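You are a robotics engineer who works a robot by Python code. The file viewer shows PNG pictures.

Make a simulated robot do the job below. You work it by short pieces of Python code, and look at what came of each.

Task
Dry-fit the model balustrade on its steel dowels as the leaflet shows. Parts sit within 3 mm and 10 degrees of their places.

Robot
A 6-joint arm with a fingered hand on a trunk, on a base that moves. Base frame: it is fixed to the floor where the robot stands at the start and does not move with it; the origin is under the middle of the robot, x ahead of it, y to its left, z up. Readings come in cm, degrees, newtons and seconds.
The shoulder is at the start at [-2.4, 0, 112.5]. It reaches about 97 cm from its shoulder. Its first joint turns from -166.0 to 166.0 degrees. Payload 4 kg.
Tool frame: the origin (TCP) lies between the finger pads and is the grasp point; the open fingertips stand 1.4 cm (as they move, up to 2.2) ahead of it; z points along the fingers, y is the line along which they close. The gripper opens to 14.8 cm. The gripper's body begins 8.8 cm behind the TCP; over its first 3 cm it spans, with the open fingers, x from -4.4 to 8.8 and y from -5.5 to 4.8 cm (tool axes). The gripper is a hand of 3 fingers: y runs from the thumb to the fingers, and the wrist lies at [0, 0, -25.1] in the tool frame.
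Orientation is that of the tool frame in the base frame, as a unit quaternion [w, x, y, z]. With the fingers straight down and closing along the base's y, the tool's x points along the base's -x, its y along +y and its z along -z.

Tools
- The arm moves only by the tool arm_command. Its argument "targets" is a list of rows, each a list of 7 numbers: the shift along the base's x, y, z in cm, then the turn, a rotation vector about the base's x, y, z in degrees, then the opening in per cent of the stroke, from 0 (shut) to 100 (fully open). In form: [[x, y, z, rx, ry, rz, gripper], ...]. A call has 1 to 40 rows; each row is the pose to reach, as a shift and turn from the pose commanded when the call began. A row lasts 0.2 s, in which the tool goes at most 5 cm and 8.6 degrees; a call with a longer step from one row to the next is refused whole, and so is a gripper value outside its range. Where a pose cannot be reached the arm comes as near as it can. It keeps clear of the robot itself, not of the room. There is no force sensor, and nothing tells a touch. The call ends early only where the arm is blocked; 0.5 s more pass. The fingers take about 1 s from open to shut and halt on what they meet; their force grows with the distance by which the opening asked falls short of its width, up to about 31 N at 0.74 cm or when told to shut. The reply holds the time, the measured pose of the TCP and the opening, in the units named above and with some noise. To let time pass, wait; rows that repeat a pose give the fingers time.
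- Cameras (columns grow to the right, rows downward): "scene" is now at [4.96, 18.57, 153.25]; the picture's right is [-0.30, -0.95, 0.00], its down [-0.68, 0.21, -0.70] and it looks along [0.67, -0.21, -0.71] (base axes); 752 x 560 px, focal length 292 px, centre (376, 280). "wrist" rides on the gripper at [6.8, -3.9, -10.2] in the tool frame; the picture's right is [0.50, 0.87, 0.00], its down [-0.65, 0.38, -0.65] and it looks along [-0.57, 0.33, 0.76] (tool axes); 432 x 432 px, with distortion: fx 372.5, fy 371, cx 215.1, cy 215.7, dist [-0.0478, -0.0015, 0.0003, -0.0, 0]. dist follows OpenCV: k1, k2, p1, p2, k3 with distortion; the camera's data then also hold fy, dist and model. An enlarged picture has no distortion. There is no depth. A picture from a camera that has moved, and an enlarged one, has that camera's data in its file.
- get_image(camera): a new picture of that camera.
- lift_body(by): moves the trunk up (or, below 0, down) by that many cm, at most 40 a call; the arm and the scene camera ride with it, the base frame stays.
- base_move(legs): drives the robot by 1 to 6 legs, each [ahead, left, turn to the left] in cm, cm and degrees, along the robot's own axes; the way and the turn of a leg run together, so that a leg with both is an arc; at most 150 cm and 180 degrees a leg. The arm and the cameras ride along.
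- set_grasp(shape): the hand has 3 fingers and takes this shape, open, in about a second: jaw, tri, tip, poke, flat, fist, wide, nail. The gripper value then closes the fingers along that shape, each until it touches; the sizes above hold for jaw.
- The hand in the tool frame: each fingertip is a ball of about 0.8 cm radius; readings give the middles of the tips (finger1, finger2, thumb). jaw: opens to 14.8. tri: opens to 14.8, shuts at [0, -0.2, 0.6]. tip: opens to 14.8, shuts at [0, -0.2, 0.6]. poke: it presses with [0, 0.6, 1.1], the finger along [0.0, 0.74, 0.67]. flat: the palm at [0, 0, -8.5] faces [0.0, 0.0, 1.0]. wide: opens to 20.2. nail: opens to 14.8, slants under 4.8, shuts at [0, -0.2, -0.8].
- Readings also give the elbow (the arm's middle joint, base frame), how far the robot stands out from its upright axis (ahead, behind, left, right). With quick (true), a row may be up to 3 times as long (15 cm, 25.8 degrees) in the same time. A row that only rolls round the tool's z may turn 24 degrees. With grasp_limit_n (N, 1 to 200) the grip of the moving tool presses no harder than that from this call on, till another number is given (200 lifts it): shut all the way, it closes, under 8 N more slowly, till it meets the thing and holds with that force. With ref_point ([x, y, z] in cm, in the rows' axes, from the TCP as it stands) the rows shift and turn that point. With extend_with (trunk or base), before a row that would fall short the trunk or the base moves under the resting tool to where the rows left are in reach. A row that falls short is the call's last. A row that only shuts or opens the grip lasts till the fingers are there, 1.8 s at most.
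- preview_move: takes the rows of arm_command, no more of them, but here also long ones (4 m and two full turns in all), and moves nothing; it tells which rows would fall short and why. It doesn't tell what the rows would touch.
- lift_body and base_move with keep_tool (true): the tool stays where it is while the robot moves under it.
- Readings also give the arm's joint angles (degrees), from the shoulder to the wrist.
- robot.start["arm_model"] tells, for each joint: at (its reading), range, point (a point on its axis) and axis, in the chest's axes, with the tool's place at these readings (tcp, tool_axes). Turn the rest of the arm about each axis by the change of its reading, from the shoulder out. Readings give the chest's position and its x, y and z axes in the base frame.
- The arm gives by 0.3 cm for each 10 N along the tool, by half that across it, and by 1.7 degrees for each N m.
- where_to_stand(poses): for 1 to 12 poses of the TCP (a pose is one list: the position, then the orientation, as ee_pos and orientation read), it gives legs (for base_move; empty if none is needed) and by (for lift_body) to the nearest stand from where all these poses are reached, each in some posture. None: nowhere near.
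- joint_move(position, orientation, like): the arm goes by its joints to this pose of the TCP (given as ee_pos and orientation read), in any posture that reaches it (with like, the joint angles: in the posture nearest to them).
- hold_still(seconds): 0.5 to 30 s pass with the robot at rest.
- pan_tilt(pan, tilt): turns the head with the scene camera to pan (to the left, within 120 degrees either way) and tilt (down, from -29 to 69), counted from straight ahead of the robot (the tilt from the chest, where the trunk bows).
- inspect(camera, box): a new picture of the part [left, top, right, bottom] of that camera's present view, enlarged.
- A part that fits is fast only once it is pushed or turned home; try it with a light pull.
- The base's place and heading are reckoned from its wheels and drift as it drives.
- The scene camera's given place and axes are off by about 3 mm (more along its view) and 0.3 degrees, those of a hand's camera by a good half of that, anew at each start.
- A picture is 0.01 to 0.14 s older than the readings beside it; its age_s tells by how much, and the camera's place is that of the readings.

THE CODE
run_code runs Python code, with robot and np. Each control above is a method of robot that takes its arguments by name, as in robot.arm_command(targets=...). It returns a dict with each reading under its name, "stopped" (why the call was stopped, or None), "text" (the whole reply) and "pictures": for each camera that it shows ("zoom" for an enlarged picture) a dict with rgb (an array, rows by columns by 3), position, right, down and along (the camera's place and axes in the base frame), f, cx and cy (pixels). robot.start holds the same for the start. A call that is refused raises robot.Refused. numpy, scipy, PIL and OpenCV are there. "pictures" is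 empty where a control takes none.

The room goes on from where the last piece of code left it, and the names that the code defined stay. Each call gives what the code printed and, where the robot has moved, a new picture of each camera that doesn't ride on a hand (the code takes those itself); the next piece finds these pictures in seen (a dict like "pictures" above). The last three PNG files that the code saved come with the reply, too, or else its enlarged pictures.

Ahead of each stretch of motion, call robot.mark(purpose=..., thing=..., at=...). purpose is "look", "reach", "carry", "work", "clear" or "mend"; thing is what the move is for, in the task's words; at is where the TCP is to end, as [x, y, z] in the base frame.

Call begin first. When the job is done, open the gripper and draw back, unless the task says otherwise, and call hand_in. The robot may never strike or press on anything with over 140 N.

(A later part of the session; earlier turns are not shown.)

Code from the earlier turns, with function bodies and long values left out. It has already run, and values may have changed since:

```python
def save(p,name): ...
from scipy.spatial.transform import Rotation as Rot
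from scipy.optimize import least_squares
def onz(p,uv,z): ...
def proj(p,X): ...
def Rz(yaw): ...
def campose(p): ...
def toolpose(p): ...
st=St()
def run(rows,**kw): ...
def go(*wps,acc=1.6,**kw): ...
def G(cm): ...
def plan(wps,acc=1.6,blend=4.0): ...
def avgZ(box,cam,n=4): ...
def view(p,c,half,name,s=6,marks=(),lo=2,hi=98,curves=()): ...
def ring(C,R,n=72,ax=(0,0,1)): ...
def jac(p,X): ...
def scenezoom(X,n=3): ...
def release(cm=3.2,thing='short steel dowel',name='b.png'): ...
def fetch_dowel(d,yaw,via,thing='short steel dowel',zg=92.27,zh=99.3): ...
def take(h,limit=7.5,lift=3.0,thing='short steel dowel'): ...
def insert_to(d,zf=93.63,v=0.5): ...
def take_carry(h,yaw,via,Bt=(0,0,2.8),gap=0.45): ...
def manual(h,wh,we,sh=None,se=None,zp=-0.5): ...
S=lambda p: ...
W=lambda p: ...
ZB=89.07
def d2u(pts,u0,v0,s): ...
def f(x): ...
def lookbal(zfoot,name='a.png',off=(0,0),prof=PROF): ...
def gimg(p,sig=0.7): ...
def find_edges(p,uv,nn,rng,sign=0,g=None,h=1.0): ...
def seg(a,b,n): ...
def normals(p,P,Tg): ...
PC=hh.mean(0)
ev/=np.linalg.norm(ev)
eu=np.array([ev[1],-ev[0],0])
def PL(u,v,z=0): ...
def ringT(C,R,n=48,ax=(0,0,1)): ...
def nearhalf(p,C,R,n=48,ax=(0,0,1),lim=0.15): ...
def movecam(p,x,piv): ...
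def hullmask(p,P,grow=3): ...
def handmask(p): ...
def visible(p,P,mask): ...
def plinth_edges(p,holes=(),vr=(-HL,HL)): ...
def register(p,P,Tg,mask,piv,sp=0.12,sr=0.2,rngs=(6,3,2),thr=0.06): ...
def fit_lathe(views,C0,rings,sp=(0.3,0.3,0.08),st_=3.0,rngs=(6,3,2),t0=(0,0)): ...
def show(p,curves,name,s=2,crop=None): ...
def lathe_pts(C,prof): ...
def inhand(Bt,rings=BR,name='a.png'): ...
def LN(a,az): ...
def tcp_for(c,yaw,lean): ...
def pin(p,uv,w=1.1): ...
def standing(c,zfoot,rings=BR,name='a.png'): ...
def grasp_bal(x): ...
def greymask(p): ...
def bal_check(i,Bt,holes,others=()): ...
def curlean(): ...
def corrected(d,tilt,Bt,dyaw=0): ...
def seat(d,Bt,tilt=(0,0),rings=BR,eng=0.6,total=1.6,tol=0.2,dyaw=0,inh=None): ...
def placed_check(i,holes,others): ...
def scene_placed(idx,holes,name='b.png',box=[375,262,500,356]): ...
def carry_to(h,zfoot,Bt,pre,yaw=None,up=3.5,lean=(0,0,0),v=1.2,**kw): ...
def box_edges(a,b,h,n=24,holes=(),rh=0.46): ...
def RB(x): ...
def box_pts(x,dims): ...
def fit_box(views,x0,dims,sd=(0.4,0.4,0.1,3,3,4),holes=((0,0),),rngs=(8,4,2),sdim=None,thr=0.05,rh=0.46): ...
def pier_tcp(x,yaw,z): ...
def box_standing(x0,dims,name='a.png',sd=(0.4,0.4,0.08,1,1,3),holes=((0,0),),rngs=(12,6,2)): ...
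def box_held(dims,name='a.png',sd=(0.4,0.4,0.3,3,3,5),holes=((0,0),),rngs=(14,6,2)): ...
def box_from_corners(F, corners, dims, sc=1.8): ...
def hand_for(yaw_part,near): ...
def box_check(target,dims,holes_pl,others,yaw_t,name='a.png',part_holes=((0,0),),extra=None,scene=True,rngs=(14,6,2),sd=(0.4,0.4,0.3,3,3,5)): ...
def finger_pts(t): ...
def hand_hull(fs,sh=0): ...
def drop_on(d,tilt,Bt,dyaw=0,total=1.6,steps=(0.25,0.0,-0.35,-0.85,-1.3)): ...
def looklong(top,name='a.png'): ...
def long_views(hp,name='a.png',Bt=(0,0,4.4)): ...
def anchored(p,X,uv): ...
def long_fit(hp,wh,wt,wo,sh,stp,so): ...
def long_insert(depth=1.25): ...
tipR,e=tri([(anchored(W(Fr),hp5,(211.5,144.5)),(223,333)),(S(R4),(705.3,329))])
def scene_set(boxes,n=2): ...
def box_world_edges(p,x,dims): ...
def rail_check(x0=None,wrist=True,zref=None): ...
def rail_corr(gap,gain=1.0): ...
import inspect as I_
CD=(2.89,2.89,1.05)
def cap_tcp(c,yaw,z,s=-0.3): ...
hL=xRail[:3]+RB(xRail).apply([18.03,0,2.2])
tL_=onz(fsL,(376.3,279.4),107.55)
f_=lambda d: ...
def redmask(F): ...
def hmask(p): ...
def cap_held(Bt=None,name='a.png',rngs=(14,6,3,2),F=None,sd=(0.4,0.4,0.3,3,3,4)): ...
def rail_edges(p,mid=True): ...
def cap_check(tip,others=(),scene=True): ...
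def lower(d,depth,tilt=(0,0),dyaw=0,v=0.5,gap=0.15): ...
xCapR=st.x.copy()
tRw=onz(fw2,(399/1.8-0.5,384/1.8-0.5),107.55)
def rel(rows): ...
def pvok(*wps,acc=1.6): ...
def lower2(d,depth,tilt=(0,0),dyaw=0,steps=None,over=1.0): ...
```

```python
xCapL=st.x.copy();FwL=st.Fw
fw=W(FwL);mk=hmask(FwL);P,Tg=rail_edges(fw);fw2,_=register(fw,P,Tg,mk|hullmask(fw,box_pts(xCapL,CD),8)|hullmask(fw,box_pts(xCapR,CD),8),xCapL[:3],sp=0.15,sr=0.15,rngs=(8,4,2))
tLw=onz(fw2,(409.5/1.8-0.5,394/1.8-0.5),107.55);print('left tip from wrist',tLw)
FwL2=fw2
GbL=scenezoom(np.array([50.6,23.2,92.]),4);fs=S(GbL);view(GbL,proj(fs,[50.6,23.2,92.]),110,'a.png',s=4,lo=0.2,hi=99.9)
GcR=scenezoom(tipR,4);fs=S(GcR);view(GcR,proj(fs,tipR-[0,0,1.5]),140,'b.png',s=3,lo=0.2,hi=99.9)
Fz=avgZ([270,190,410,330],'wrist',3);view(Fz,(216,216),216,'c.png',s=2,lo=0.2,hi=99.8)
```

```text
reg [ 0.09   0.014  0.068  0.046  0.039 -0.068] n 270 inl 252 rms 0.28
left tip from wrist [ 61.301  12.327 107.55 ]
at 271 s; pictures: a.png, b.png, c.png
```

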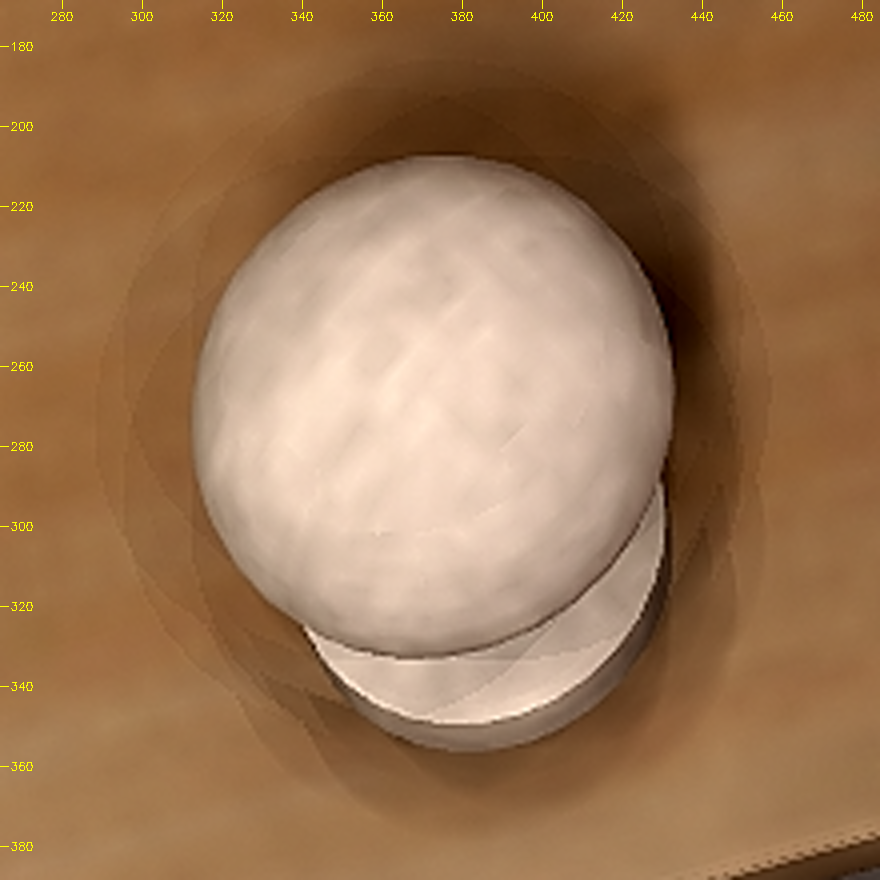

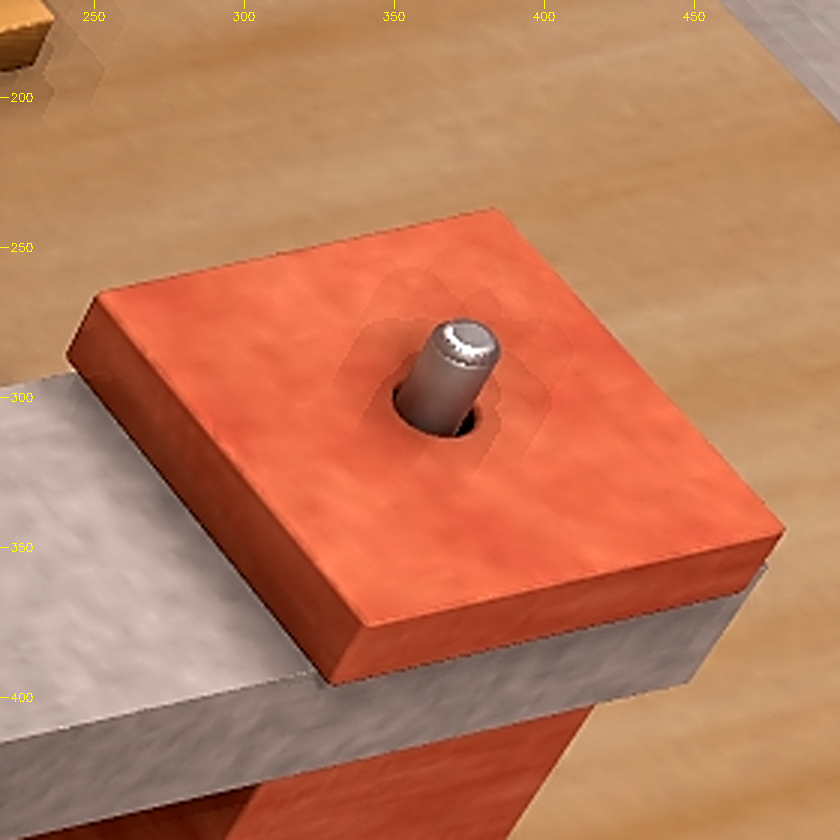

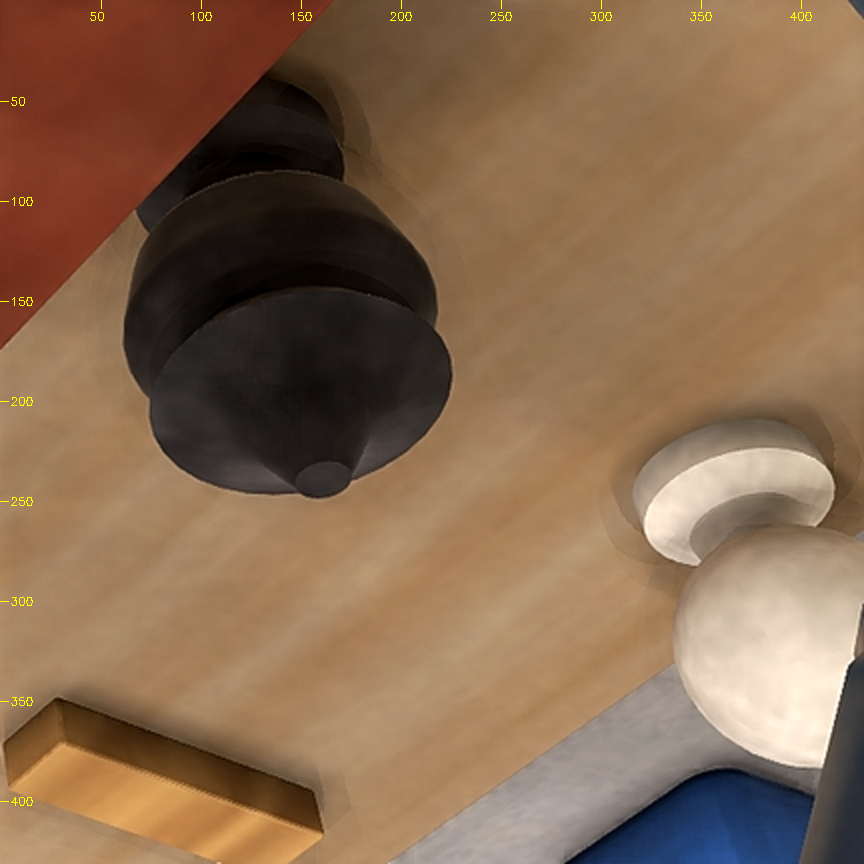

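```python
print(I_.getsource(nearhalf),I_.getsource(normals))
BS=np.array([3.7,2.1,1.65,0.75])   # sphere centre height, sphere radius, foot radius, foot height
def ball_pts(p,x,bs):
    R=Rot.from_rotvec([-x[4],x[3],0],degrees=True);C=x[:3]+R.apply([0,0,bs[0]]);v=C-p['position'];D=np.linalg.norm(v);v=v/D
    Cs=C-v*bs[1]**2/D;rs=bs[1]*np.sqrt(1-bs[1]**2/D**2)
    P=[ring(Cs,rs,72,ax=v)];T=[np.cross(v,P[0]-Cs)]
    an=np.linspace(0,2*np.pi,72,endpoint=False);e=np.c_[np.cos(an),np.sin(an),0*an]
    for z in (0,bs[3]):
        P.append(x[:3]+R.apply(e*bs[2]+[0,0,z]));T.append(R.apply(np.c_[-e[:,1],e[:,0],0*an]))
    P=np.vstack(P);T=np.vstack(T);T/=np.linalg.norm(T,axis=1)[:,None]
    w=P-p['position'];w/=np.linalg.norm(w,axis=1)[:,None];hid=np.linalg.norm(np.cross(w,C-p['position']),axis=1)<bs[1]+0.12
    ok=np.ones(len(P),bool);ok[72:]=~hid[72:];h=-v[:2]/np.linalg.norm(v[:2]);ok[72:144]&=(e[:,:2]@h>0.1);ok[144:]&=(e[:,:2]@h>-0.4)
    return P,T,ok
def fit_ball(views,x0,sd=(0.4,0.4,0.3,3,3),sb=(1e-4,)*4,rngs=(10,5,2),bs=None,thr=0.04):
    x0=np.r_[x0,BS if bs is None else bs];sd=np.r_[sd,sb];x=x0.copy();gs=[gimg(v[0]) for v in views]
    for rng in rngs:
        dat=[]
        for (p,mask),g in zip(views,gs):
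            P,T,ok=ball_pts(p,x[:5],x[5:]);ok&=visible(p,P,mask);idx=np.nonzero(ok)[0]
            uv,nn=normals(p,P[idx],T[idx]);f_,m=find_edges(p,uv,nn,rng,g=g);k=m>thr;dat.append((p,idx[k],nn[k],f_[k]))
        res=lambda x:np.concatenate([((proj(p,ball_pts(p,x[:5],x[5:])[0][i])-f_)*nn).sum(1) for p,i,nn,f_ in dat])
        x=least_squares(lambda x:np.r_[(lambda e:np.sign(e)*np.sqrt(np.log1p(e*e)))(res(x)/0.7),(x-x0)/sd],x,x_scale=sd).x
    e=res(x);print('ball',x[:5],'shape',x[5:],'n',len(e),'inl',int((np.abs(e)<1).sum()),'rms %.2f'%np.sqrt(np.mean(e[np.abs(e)<1]**2)))
    return x,[proj(p,ball_pts(p,x[:5],x[5:])[0][i]) for p,i,_,_ in dat]
nom=lambda p:np.zeros(p['rgb'].shape[:2],bool)
fs=S(GbL);xb,cu=fit_ball([(fs,nom(GbL))],[50.6,23.2,ZB,0,0],sd=(0.4,0.4,0.01,0.05,0.05),sb=(0.3,0.2,0.2,0.2),rngs=(14,6,3,2))
show(GbL,cu,'a.png',s=4,crop=(280,180,480,380))
# wrist zoom, moved as the registered camera
def like(pz,p0,p1):
    o0,R0_=campose(p0);o1,R1_=campose(p1);o,R_=campose(pz);dR=R1_@R0_.T;d=dict(pz);d['position']=o+(o1-o0);d['right'],d['down'],d['along']=(dR@R_).T;return d
fz=like(W(Fz),W(FwL),FwL2);c0=onz(fz,(397,320),92.75);print(c0)
xbB,cu=fit_ball([(fz,hmask(Fz))],[c0[0],c0[1],ZB,0,0],sd=(0.6,0.6,0.01,0.05,0.05),sb=(0.3,0.2,0.2,0.2),rngs=(14,6,3,2),bs=xb[5:])
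show(Fz,cu,'b.png',s=4,crop=(260,190,432,390))
fs=S(GcR);P,Tg=rail_edges(fs);fs2,_=register(fs,P,Tg,hullmask(fs,box_pts(xCapR,CD),8)|greymask(GcR),tipR,sp=0.08,sr=0.03,rngs=(4,2))
tRs=onz(fs2,(374.3,279.2),107.55);print('right tip scene',tRs,'wrist',tRw)
x_,cu=fit_box([(fs2,nom(GcR))],xCapR,CD,sd=(0.2,0.2,0.1,0.3,0.3,2),rngs=(4,2),holes=())
```

```text
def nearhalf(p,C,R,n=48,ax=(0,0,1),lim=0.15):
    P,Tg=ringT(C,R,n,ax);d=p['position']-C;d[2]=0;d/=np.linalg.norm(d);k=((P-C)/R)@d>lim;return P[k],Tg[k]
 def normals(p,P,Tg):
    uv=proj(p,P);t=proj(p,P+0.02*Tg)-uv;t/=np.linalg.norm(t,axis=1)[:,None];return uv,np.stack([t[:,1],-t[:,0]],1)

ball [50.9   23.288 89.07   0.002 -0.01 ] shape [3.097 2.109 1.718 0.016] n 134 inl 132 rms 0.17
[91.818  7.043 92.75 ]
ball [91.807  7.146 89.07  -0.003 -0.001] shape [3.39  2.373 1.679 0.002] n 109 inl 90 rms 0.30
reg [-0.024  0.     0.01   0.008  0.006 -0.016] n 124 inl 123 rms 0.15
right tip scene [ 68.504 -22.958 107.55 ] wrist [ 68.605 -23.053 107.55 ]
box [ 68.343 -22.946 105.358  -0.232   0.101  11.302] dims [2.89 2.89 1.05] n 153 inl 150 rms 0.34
at 271 s; pictures: a.png, b.png
```

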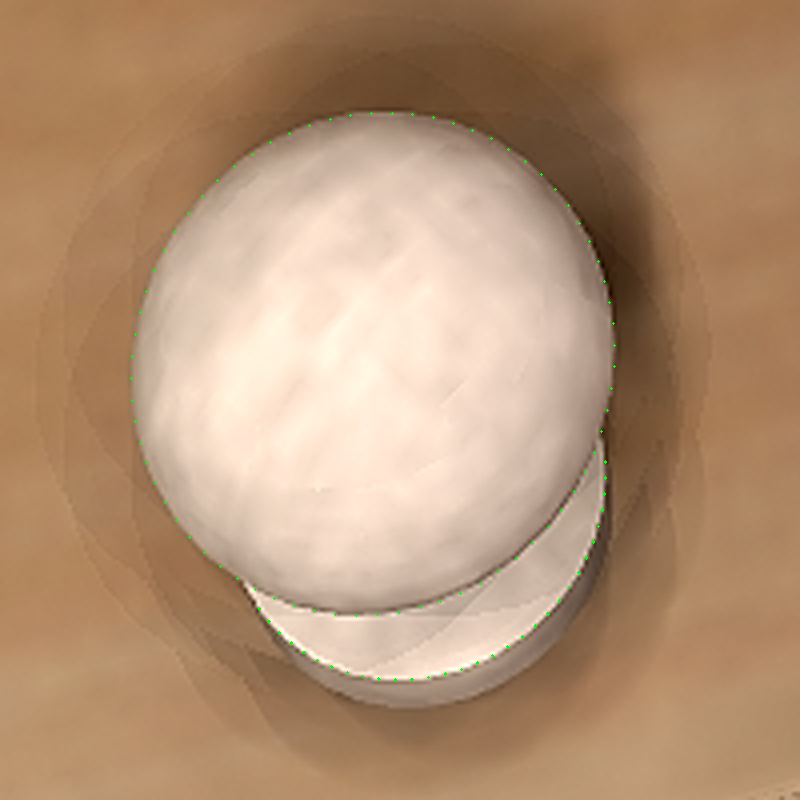

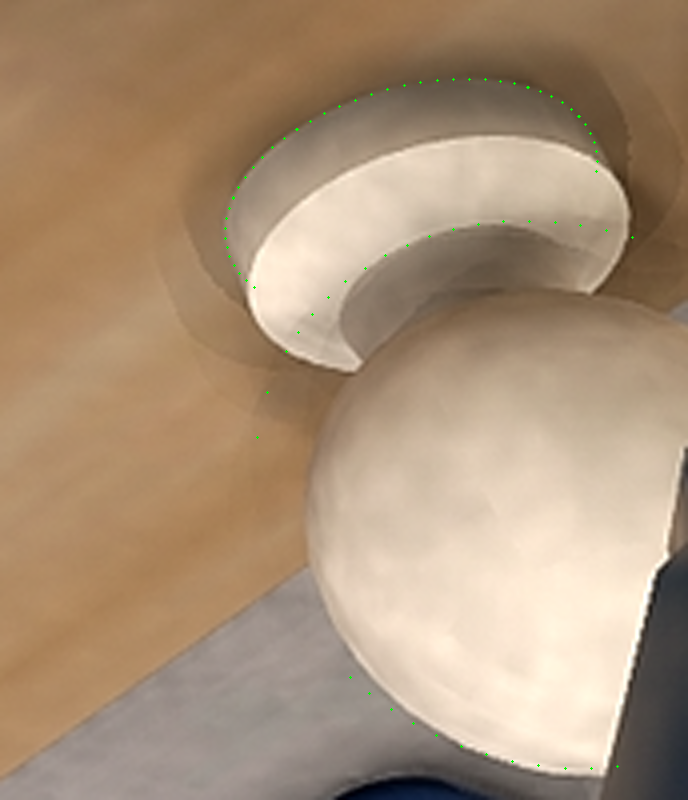

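```python
fs=S(GbL);xb,cu=fit_ball([(fs,nom(GbL))],[50.59,23.18,ZB,0,0],sd=(0.4,0.4,0.01,0.05,0.05),sb=(0.3,0.2,0.2,0.2),rngs=(3,2,2),bs=[3.86,2.08,1.696,0.8])
show(GbL,cu,'a.png',s=4,crop=(280,180,480,380))
xbB,cu=fit_ball([(fz,hmask(Fz))],[91.8,7.15,ZB,0,0],sd=(0.6,0.6,0.01,0.05,0.05),sb=(0.3,0.2,0.2,0.2),rngs=(6,4,3,2),bs=xb[5:])
show(Fz,cu,'b.png',s=4,crop=(260,190,432,390))
```

```text
ball [50.627 23.188 89.07   0.    -0.001] shape [3.774 2.085 1.691 0.693] n 136 inl 128 rms 0.18
ball [91.831  7.143 89.07  -0.003 -0.002] shape [3.793 2.094 1.696 0.689] n 123 inl 122 rms 0.25
at 271 s; pictures: a.png, b.png
```

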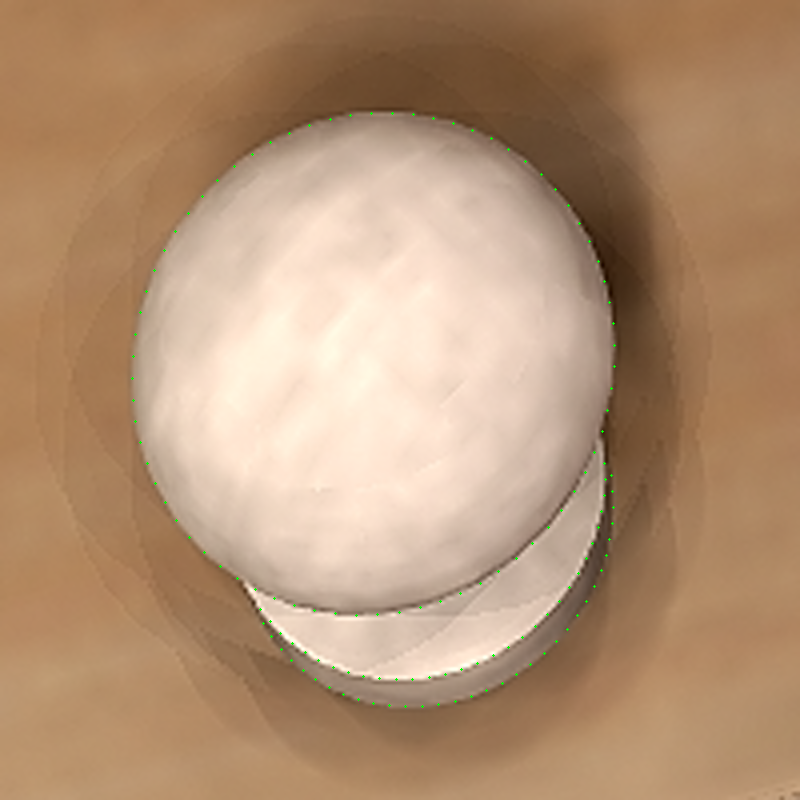

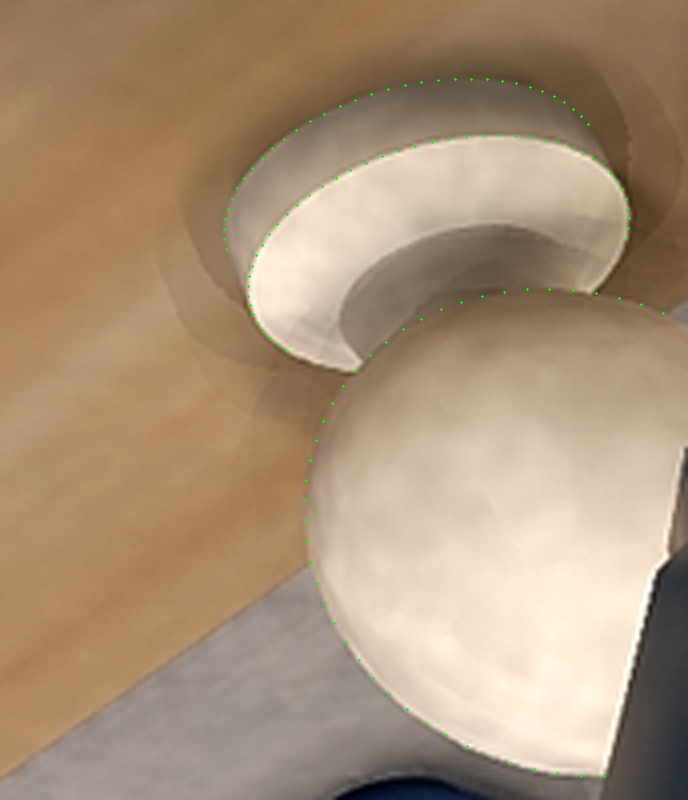

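```python
BS=np.array([3.78,2.09,1.695,0.69])
def ball_wrist(x0,name='a.png',sd=(0.4,0.4,0.1,0.5,0.5),rngs=(10,5,3,2)):
    F=avgZ([0,0,432,432],'wrist',3);fw=W(F);pm,Rm=toolpose(F);mk=hmask(F)
    # sphere first, then all
    x,cu=fit_ball([(fw,mk)],x0,sd=sd,rngs=rngs)
    if name: show(F,cu,name,s=1.8)
    x=x[:5];st.Bt=Rm.inv().apply(x[:3]-pm);st.ax=Rm.inv().apply(Rot.from_rotvec([-x[4],x[3],0],degrees=True).apply([0,0,1]));st.Fw=F
    print('foot in tool',st.Bt,'centre in tool',st.Bt+st.ax*BS[0]);return x
bL=xb[:3].copy();p_=st.p.copy();tg=np.array([bL[0]+0.05,bL[1],93.3])
wps=[dict(p=p_+[0,0,3.7],v=2.5,b=1.2,lean=(0,0,0)),dict(p=(tg[0]+0.2,tg[1]-0.2,110.7),g=G(6.4),b=3.5),dict(p=tg+[0,0,6],b=3),dict(p=tg,v=1.8)]
assert pvok(*wps)
rows=plan(wps);print(np.c_[rows[:,:5],(rows[:,:3]-np.r_[PC[:2],0])@eu,(rows[:,:3]-np.r_[PC[:2],0])@ev].round(1))
robot.mark(purpose='reach',thing='left ball finial',at=[float(v) for v in tg])
go(*wps)
xb=ball_wrist(np.r_[bL,0,0])
```

```text
12 every row is in reach
[[ 60.5  12.3 107.7 -78.6  54.1  -0.8  18.1]
 [ 60.5  12.3 109.8 -78.6  54.   -0.8  18.1]
 [ 58.7  14.3 110.7 -78.6  52.   -2.2  20.5]
 [ 55.9  17.4 110.7 -78.6  48.8  -4.4  24.1]
 [ 53.1  20.6 110.7 -78.6  45.7  -6.5  27.7]
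 [ 50.9  22.9 108.5 -78.6  43.3  -8.2  30.4]
 [ 50.8  23.1 104.3 -78.6  43.2  -8.3  30.6]
 [ 50.7  23.2 100.3 -78.6  43.2  -8.3  30.7]
 [ 50.7  23.2  97.6 -78.6  43.2  -8.4  30.7]
 [ 50.7  23.2  95.7 -78.6  43.2  -8.4  30.7]
 [ 50.7  23.2  94.  -78.6  43.2  -8.4  30.7]
 [ 50.7  23.2  93.3 -78.6  43.2  -8.4  30.7]]
t 274.1 cmd [50.677 23.188 93.3  ] cam-cmd [-0.012  0.015 -0.07 ] ee-cmd [-0.137  0.012 -0.01 ] yaw -78.68 tilt [0.025 0.024] w 6.32 tips [[3.57, 1.96, 0.68], [-3.51, 1.97, 0.6], [-0.01, -4.01, 0.62]]
ball [50.534 23.179 88.929 -0.213 -0.121] shape [3.78  2.09  1.695 0.69 ] n 132 inl 128 rms 0.26
foot in tool [ 0.004 -0.131  4.301] centre in tool [-0.002 -0.148  0.521]
at 274 s; pictures: scene, a.png
```

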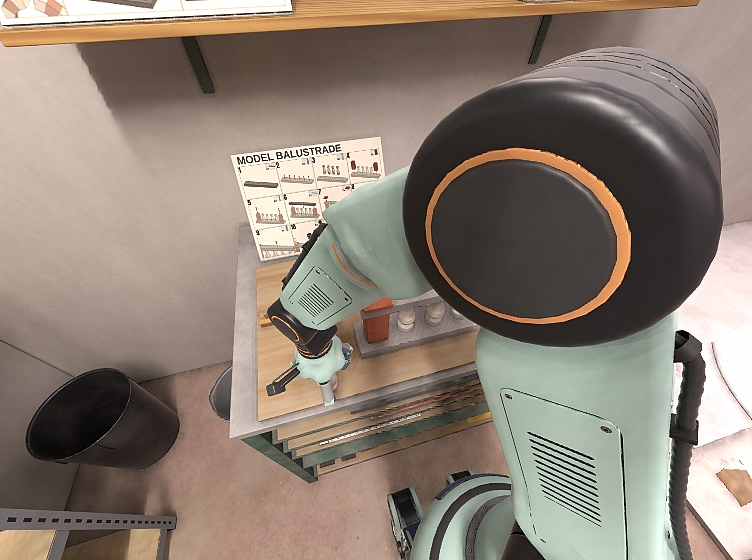

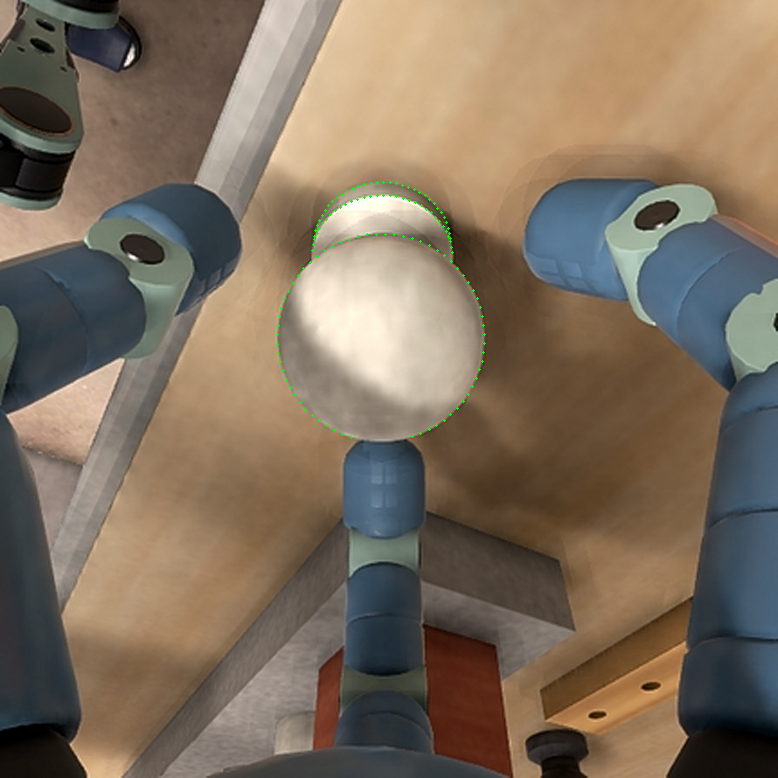

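```python
d=st.Rm.apply([0.0,-0.12,0.0])
row=np.r_[st.p+d,st.yaw,0,0,0,0]
r=run(np.array([row]*6),grasp_limit_n=7.5)
xb=ball_wrist(xb,sd=(0.4,0.4,0.1,3,3),rngs=(6,3,2))
```

```text
t 275.6 cmd [50.559 23.164 93.3  ] cam-cmd [ 0.052  0.067 -0.111] ee-cmd [ 0.021 -0.054  0.03 ] yaw -78.63 tilt [0.071 0.055] w 3.33 tips [[2.32, 1.4, 0.64], [-2.34, 1.47, 0.65], [-0.04, -2.39, 0.61]]
ball [50.538 23.217 88.949  0.719 -0.216] shape [3.78  2.09  1.695 0.69 ] n 116 inl 106 rms 0.31
foot in tool [ 0.003 -0.069  4.24 ] centre in tool [-0.023 -0.031  0.46 ]
at 276 s; pictures: scene, a.png
```

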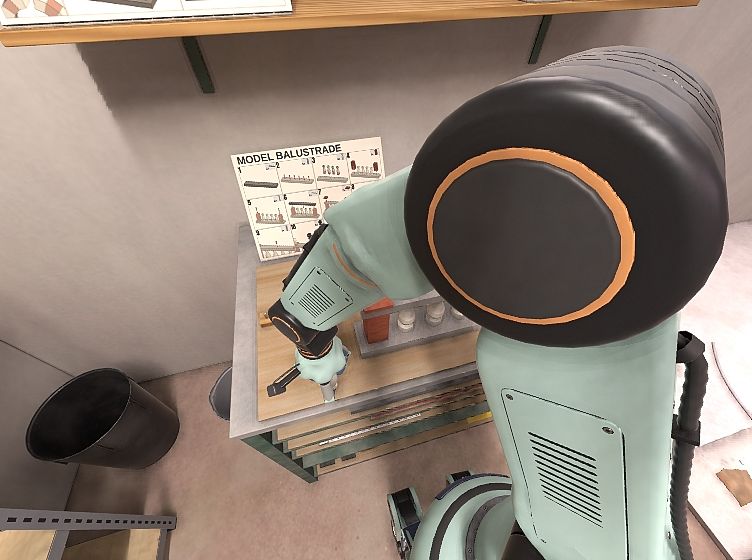

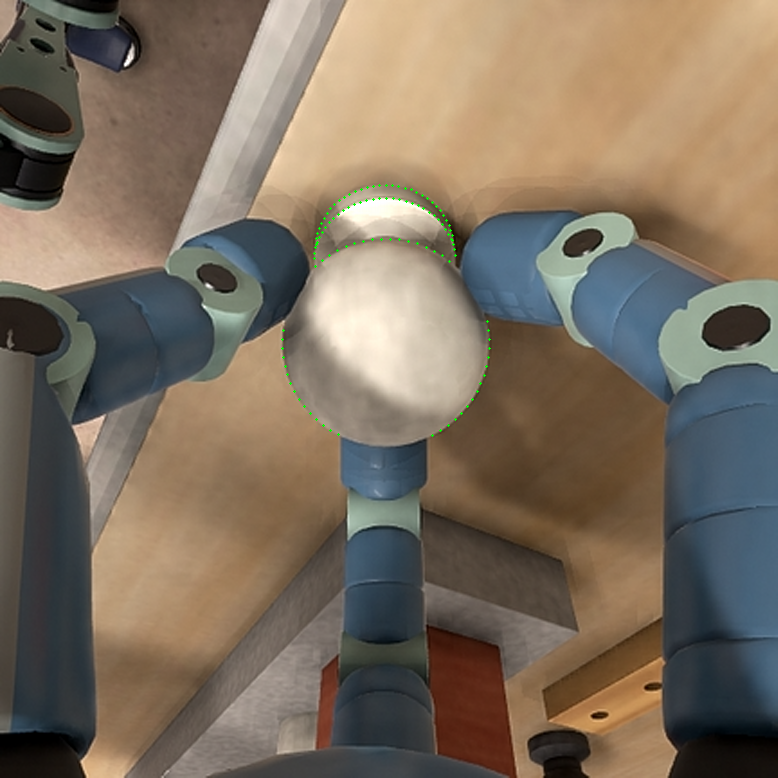

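```python
tLn=np.array([61.32,12.325,107.55]);tRn=np.array([68.56,-23.0,107.55])
def ball_hull(x): 
    R=Rot.from_rotvec([-x[4],x[3],0],degrees=True)
    return x[:3]+R.apply(lathe_pts([0,0,0],[(0,1.7),(0.7,1.7),(2.3,1.5),(3.0,1.95),(3.78,2.1),(4.6,1.95),(5.3,1.45),(5.8,0.5)]))
def cap_edges(p,xc):
    L,Tg,N1,N2=box_edges(2.9,2.9,1.05);R=RB(xc);P=R.apply(L)+xc[:3];V_=p['position']-P;V_/=np.linalg.norm(V_,axis=1)[:,None]
    ok=((R.apply(N1)*V_).sum(1)>0.06)|((R.apply(N2)*V_).sum(1)>0.06);return P[ok],R.apply(Tg[ok])
def top_edges(p,mid=True):
    P,Tg=rail_edges(p,mid);m=np.zeros(p['rgb'].shape[:2],bool);Ps=[];Ts=[]
    for xc in (xCapL,xCapR):
        if ((box_pts(xc,CD)-p['position'])@p['along']).min()>1:
            m|=hullmask(p,box_pts(xc,CD),4);a,b=cap_edges(p,xc);Ps.append(a);Ts.append(b)
    k=visible(p,P,m);return np.vstack([P[k]]+Ps),np.vstack([Tg[k]]+Ts)
for xc in (xCapL,xCapR): xc[3:5]=0;xc[2]=105.2
def ball_check(tip,others=(),rngs=(6,3,2)):
    a=st.Rm.apply(st.ax);x=ball_wrist(np.r_[st.pm+st.Rm.apply(st.Bt),np.degrees(a[:2])],name=None,sd=(0.3,0.3,0.3,3,3),rngs=rngs)
    F=st.Fw;fw=W(F);mk=hmask(F);m2=mk|hullmask(fw,ball_hull(x),5)
    for o in others: m2|=hullmask(fw,o,5)
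    P,Tg=top_edges(fw);fw2,c1=register(fw,P,Tg,m2,x[:3],sp=0.15,sr=0.15,rngs=(8,4,2))
    Rd=Rot.from_matrix(campose(fw2)[1]@campose(fw)[1].T);x[:3]=Rd.apply(x[:3]-fw['position'])+fw2['position']
    print('WRIST tip - foot',tip-x[:3])
    Gs=scenezoom(tip+[0,0,0.5]);fs=S(Gs);sh=fw2['position']-fw['position'];ms=greymask(Gs)|hand_hull(fs,sh)
    m3=ms|hullmask(fs,ball_hull(x),6)
    for o in others: m3|=hullmask(fs,o,5)
    P,Tg=top_edges(fs);fs2,c3=register(fs,P,Tg,m3,x[:3],sp=0.08,sr=0.03,rngs=(4,2))
    x,c2=fit_ball([(fw2,mk),(fs2,ms)],x,sd=(0.3,0.3,0.2,2,2),rngs=(3,2,2));x=x[:5]
    show(F,[c1,c2[0]],'a.png',s=1.8)
    u=proj(fs2,x[:3]).astype(int);show(Gs,[c3,c2[1]],'b.png',s=3,crop=(max(0,u[0]-140),max(0,u[1]-150),u[0]+140,u[1]+130))
    st.d=tip-x[:3];st.x=x;st.fw2=fw2;st.fs2=fs2;print('JOINT tip - foot',st.d,'tilt',x[3:5]);return st.d
tg=np.r_[tLn[:2]-[0.15,0.03],108.2]-Rz(st.yaw).apply(st.Bt);p_=st.p.copy()
wps=[dict(p=p_+[0,0,2.5],v=1.5,b=1),dict(p=(51.6,22.1,113.8),b=4.5,v=4),dict(p=tg+[0,0,1.4],b=1.2,v=3.5),dict(p=tg,v=1.0)]
assert pvok(*wps,acc=1.3)
rows=plan(wps,acc=1.3);print(np.c_[rows[:,:3],np.linalg.norm(rows[:,:2]-tLn[:2],axis=1)].round(1))
robot.mark(purpose='carry',thing='left ball finial',at=[float(tg[0]),float(tg[1]),110.6])
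go(*wps,acc=1.3)
ball_check(tLn)
```

```text
13 every row is in reach
[[ 50.6  23.2  93.9  15.3]
 [ 50.6  23.2  95.4  15.3]
 [ 50.7  23.   97.8  15.1]
 [ 50.9  22.8 101.3  14.8]
 [ 51.1  22.6 105.1  14.5]
 [ 51.3  22.4 108.8  14.2]
 [ 52.1  21.6 112.3  13.1]
 [ 54.2  19.5 113.8  10.1]
 [ 56.5  17.1 113.8   6.8]
 [ 58.8  14.8 113.8   3.5]
 [ 60.6  13.  113.8   1. ]
 [ 61.2  12.3 113.    0.1]
 [ 61.2  12.3 112.4   0.1]]
t 278.5 cmd [ 61.238  12.306 112.44 ] cam-cmd [ 0.115  0.133 -0.205] ee-cmd [ 0.022 -0.036 -0.05 ] yaw -78.68 tilt [ 0.09  -0.067] w 3.38 tips [[2.33, 1.16, 0.63], [-2.2, 1.31, 0.46], [-0.04, -2.39, 0.61]]
ball [ 61.349  12.429 108.123   0.085  -0.436] shape [3.78  2.09  1.695 0.69 ] n 110 inl 102 rms 0.22
foot in tool [-0.015 -0.001  4.113] centre in tool [-0.038 -0.006  0.333]
reg [ 0.138 -0.018  0.032 -0.328  0.176 -0.14 ] n 338 inl 313 rms 0.33
WRIST tip - foot [-0.167 -0.086 -0.604]
reg [ 0.003  0.017 -0.02  -0.007 -0.007  0.002] n 308 inl 293 rms 0.24
ball [ 61.492  12.401 108.151   0.414  -0.119] shape [3.78  2.09  1.695 0.69 ] n 162 inl 152 rms 0.28
JOINT tip - foot [-0.172 -0.076 -0.601] tilt [ 0.414 -0.119]
at 278 s; pictures: scene, a.png, b.png
```

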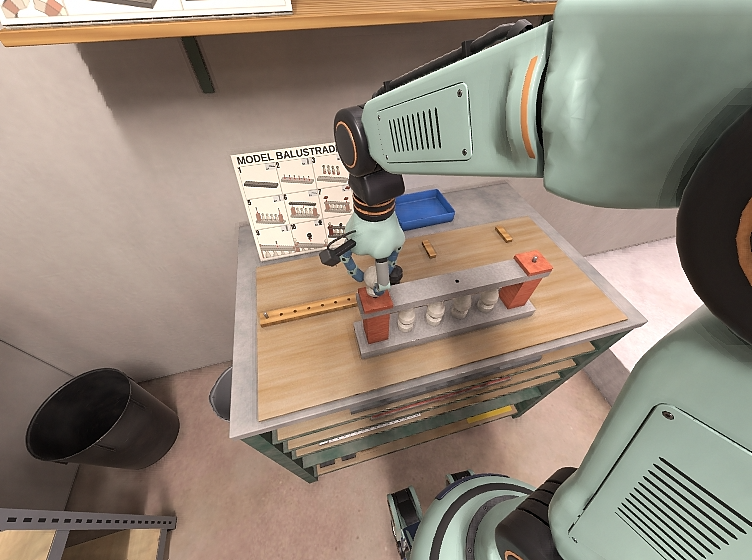

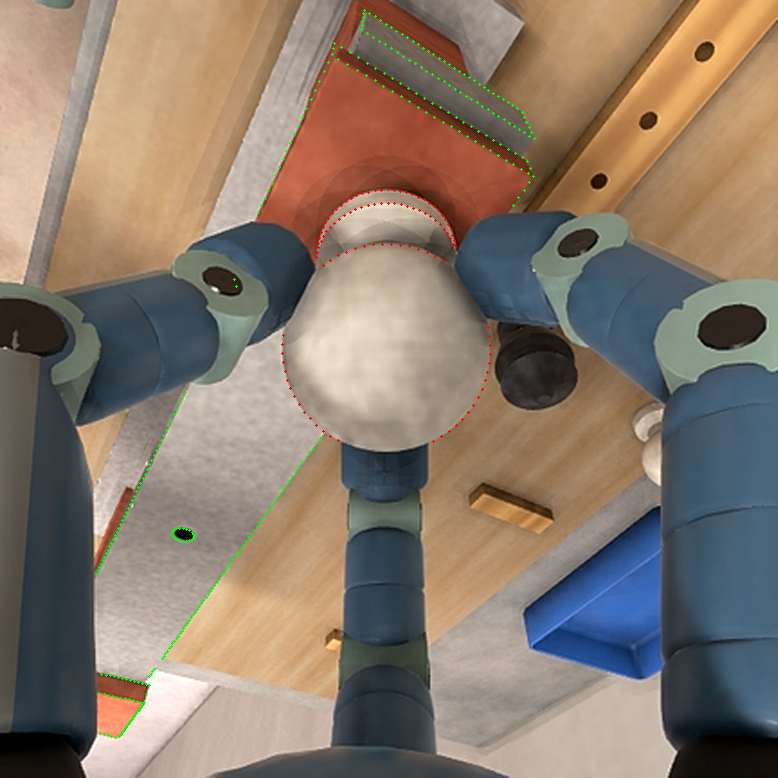

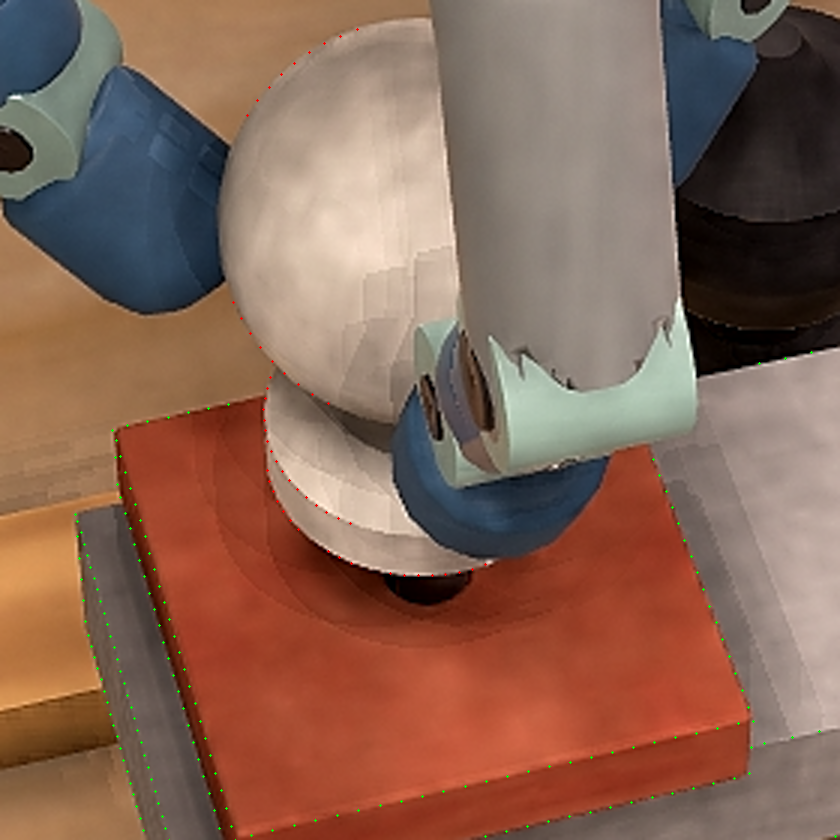

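```python
B0=st.Bt.copy()
def lower3(d,depth,tilt=(0,0)):
    c=corrected([d[0],d[1],0],tilt,st.Bt)
    dz=[min(0,d[2]+0.35),min(0,d[2]+0.1),d[2]-0.25,d[2]-depth]
    return run(np.array([np.r_[c['p']+[0,0,z],c['yaw'],st.g,c['lean']] for z in dz]))
lower3(st.d,0.6)
ball_check(tLn);print('slip',st.Bt-B0)
```

```text
t 279.6 cmd [ 61.067  12.23  111.239] cam-cmd [ 0.023 -0.125 -0.228] ee-cmd [ 0.063 -0.09  -0.129] yaw -78.56 tilt [ 0.063 -0.04 ] w 3.38 tips [[2.33, 1.16, 0.63], [-2.2, 1.31, 0.46], [-0.04, -2.39, 0.61]]
ball [ 61.087  12.087 106.898   0.022  -0.399] shape [3.78  2.09  1.695 0.69 ] n 110 inl 100 rms 0.18
foot in tool [-0.021 -0.002  4.113] centre in tool [-0.043 -0.01   0.333]
reg [ 0.224  0.226  0.093 -0.361  0.588 -0.269] n 380 inl 320 rms 0.34
WRIST tip - foot [0.009 0.012 0.559]
reg [ 0.012  0.024 -0.018 -0.005 -0.005  0.001] n 297 inl 283 rms 0.24
ball [ 61.32   12.295 106.94    0.594  -0.053] shape [3.78  2.09  1.695 0.69 ] n 164 inl 151 rms 0.28
JOINT tip - foot [0.   0.03 0.61] tilt [ 0.594 -0.053]
slip [-0.006 -0.001  0.   ]
at 280 s; pictures: scene, a.png, b.png
```

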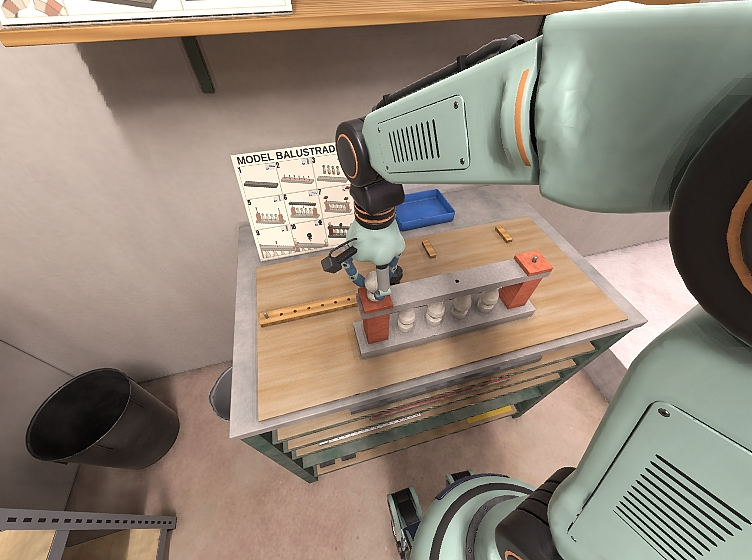

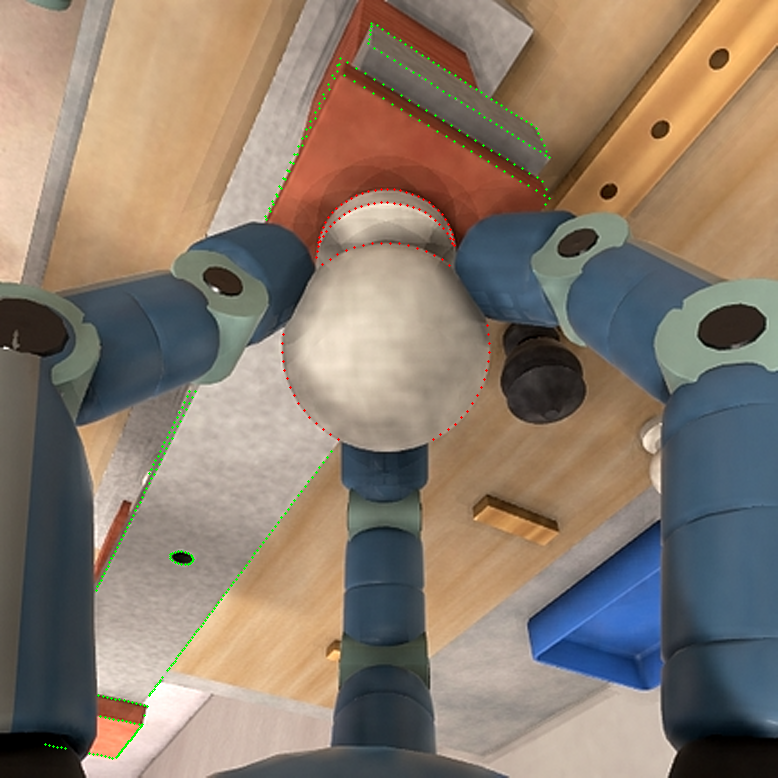

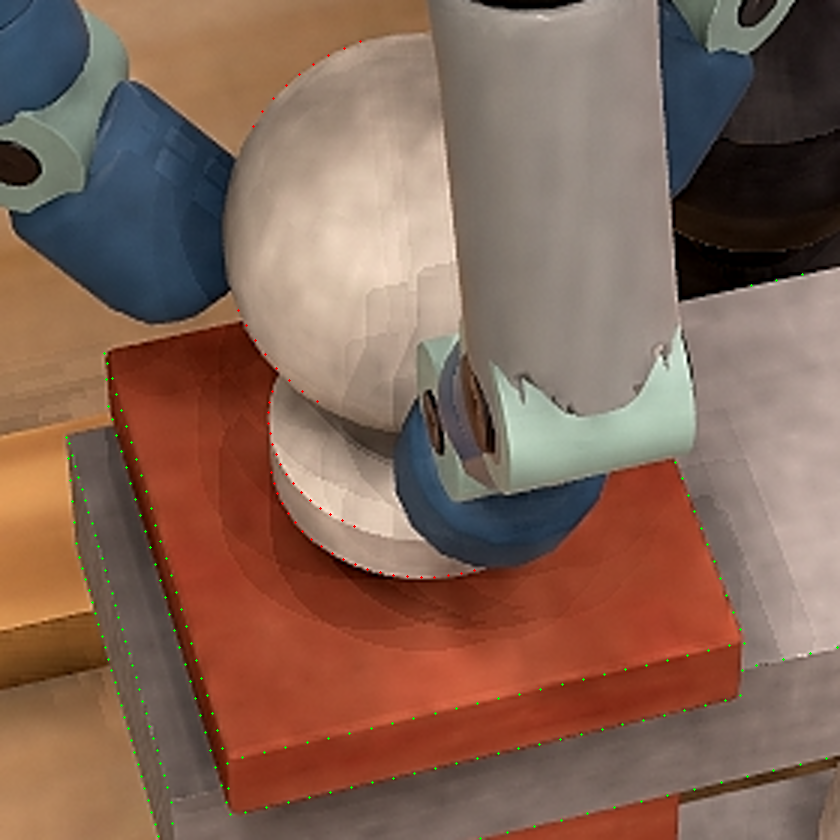

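```python
go(dict(p=st.p+[0.02,0.02,-0.68],v=0.5,lean=curlean()))
release(6.4,'left ball finial')
ball_check(np.r_[hL[:2],106.25]);xBallL=st.x.copy()
Gl=scenezoom(np.array([93,9,95.]),2);save(Gl,'c.png')
```

```text
t 280.3 cmd [ 61.087  12.25  110.559] cam-cmd [-0.034  0.01  -0.092] ee-cmd [-0.037 -0.04   0.021] yaw -78.70 tilt [0.023 0.087] w 3.39 tips [[2.13, 1.32, 0.58], [-2.28, 1.28, 0.63], [-0.04, -2.39, 0.61]]
t 281.5 cmd [ 61.087  12.25  110.559] cam-cmd [-0.039  0.002 -0.081] ee-cmd [-0.047 -0.04   0.031] yaw -78.69 tilt [0.003 0.075] w 6.33 tips [[3.31, 2.0, 0.58], [-3.48, 2.06, 0.53], [0.01, -3.99, 0.6]]
ball [ 61.058  12.212 106.328  -0.013  -0.028] shape [3.78  2.09  1.695 0.69 ] n 131 inl 127 rms 0.23
foot in tool [-0.036  0.004  4.149] centre in tool [-0.043  0.001  0.369]
reg [ 0.223  0.041  0.023 -0.184  0.652 -0.059] n 460 inl 378 rms 0.32
WRIST tip - foot [ 0.132  0.1   -0.102]
reg [ 0.002  0.024  0.002 -0.005 -0.003 -0.001] n 282 inl 268 rms 0.24
ball [ 61.289  12.238 106.305   0.751  -0.03 ] shape [3.78  2.09  1.695 0.69 ] n 190 inl 186 rms 0.25
JOINT tip - foot [ 0.123  0.114 -0.055] tilt [ 0.751 -0.03 ]
at 282 s; pictures: scene, a.png, b.png, c.png
```

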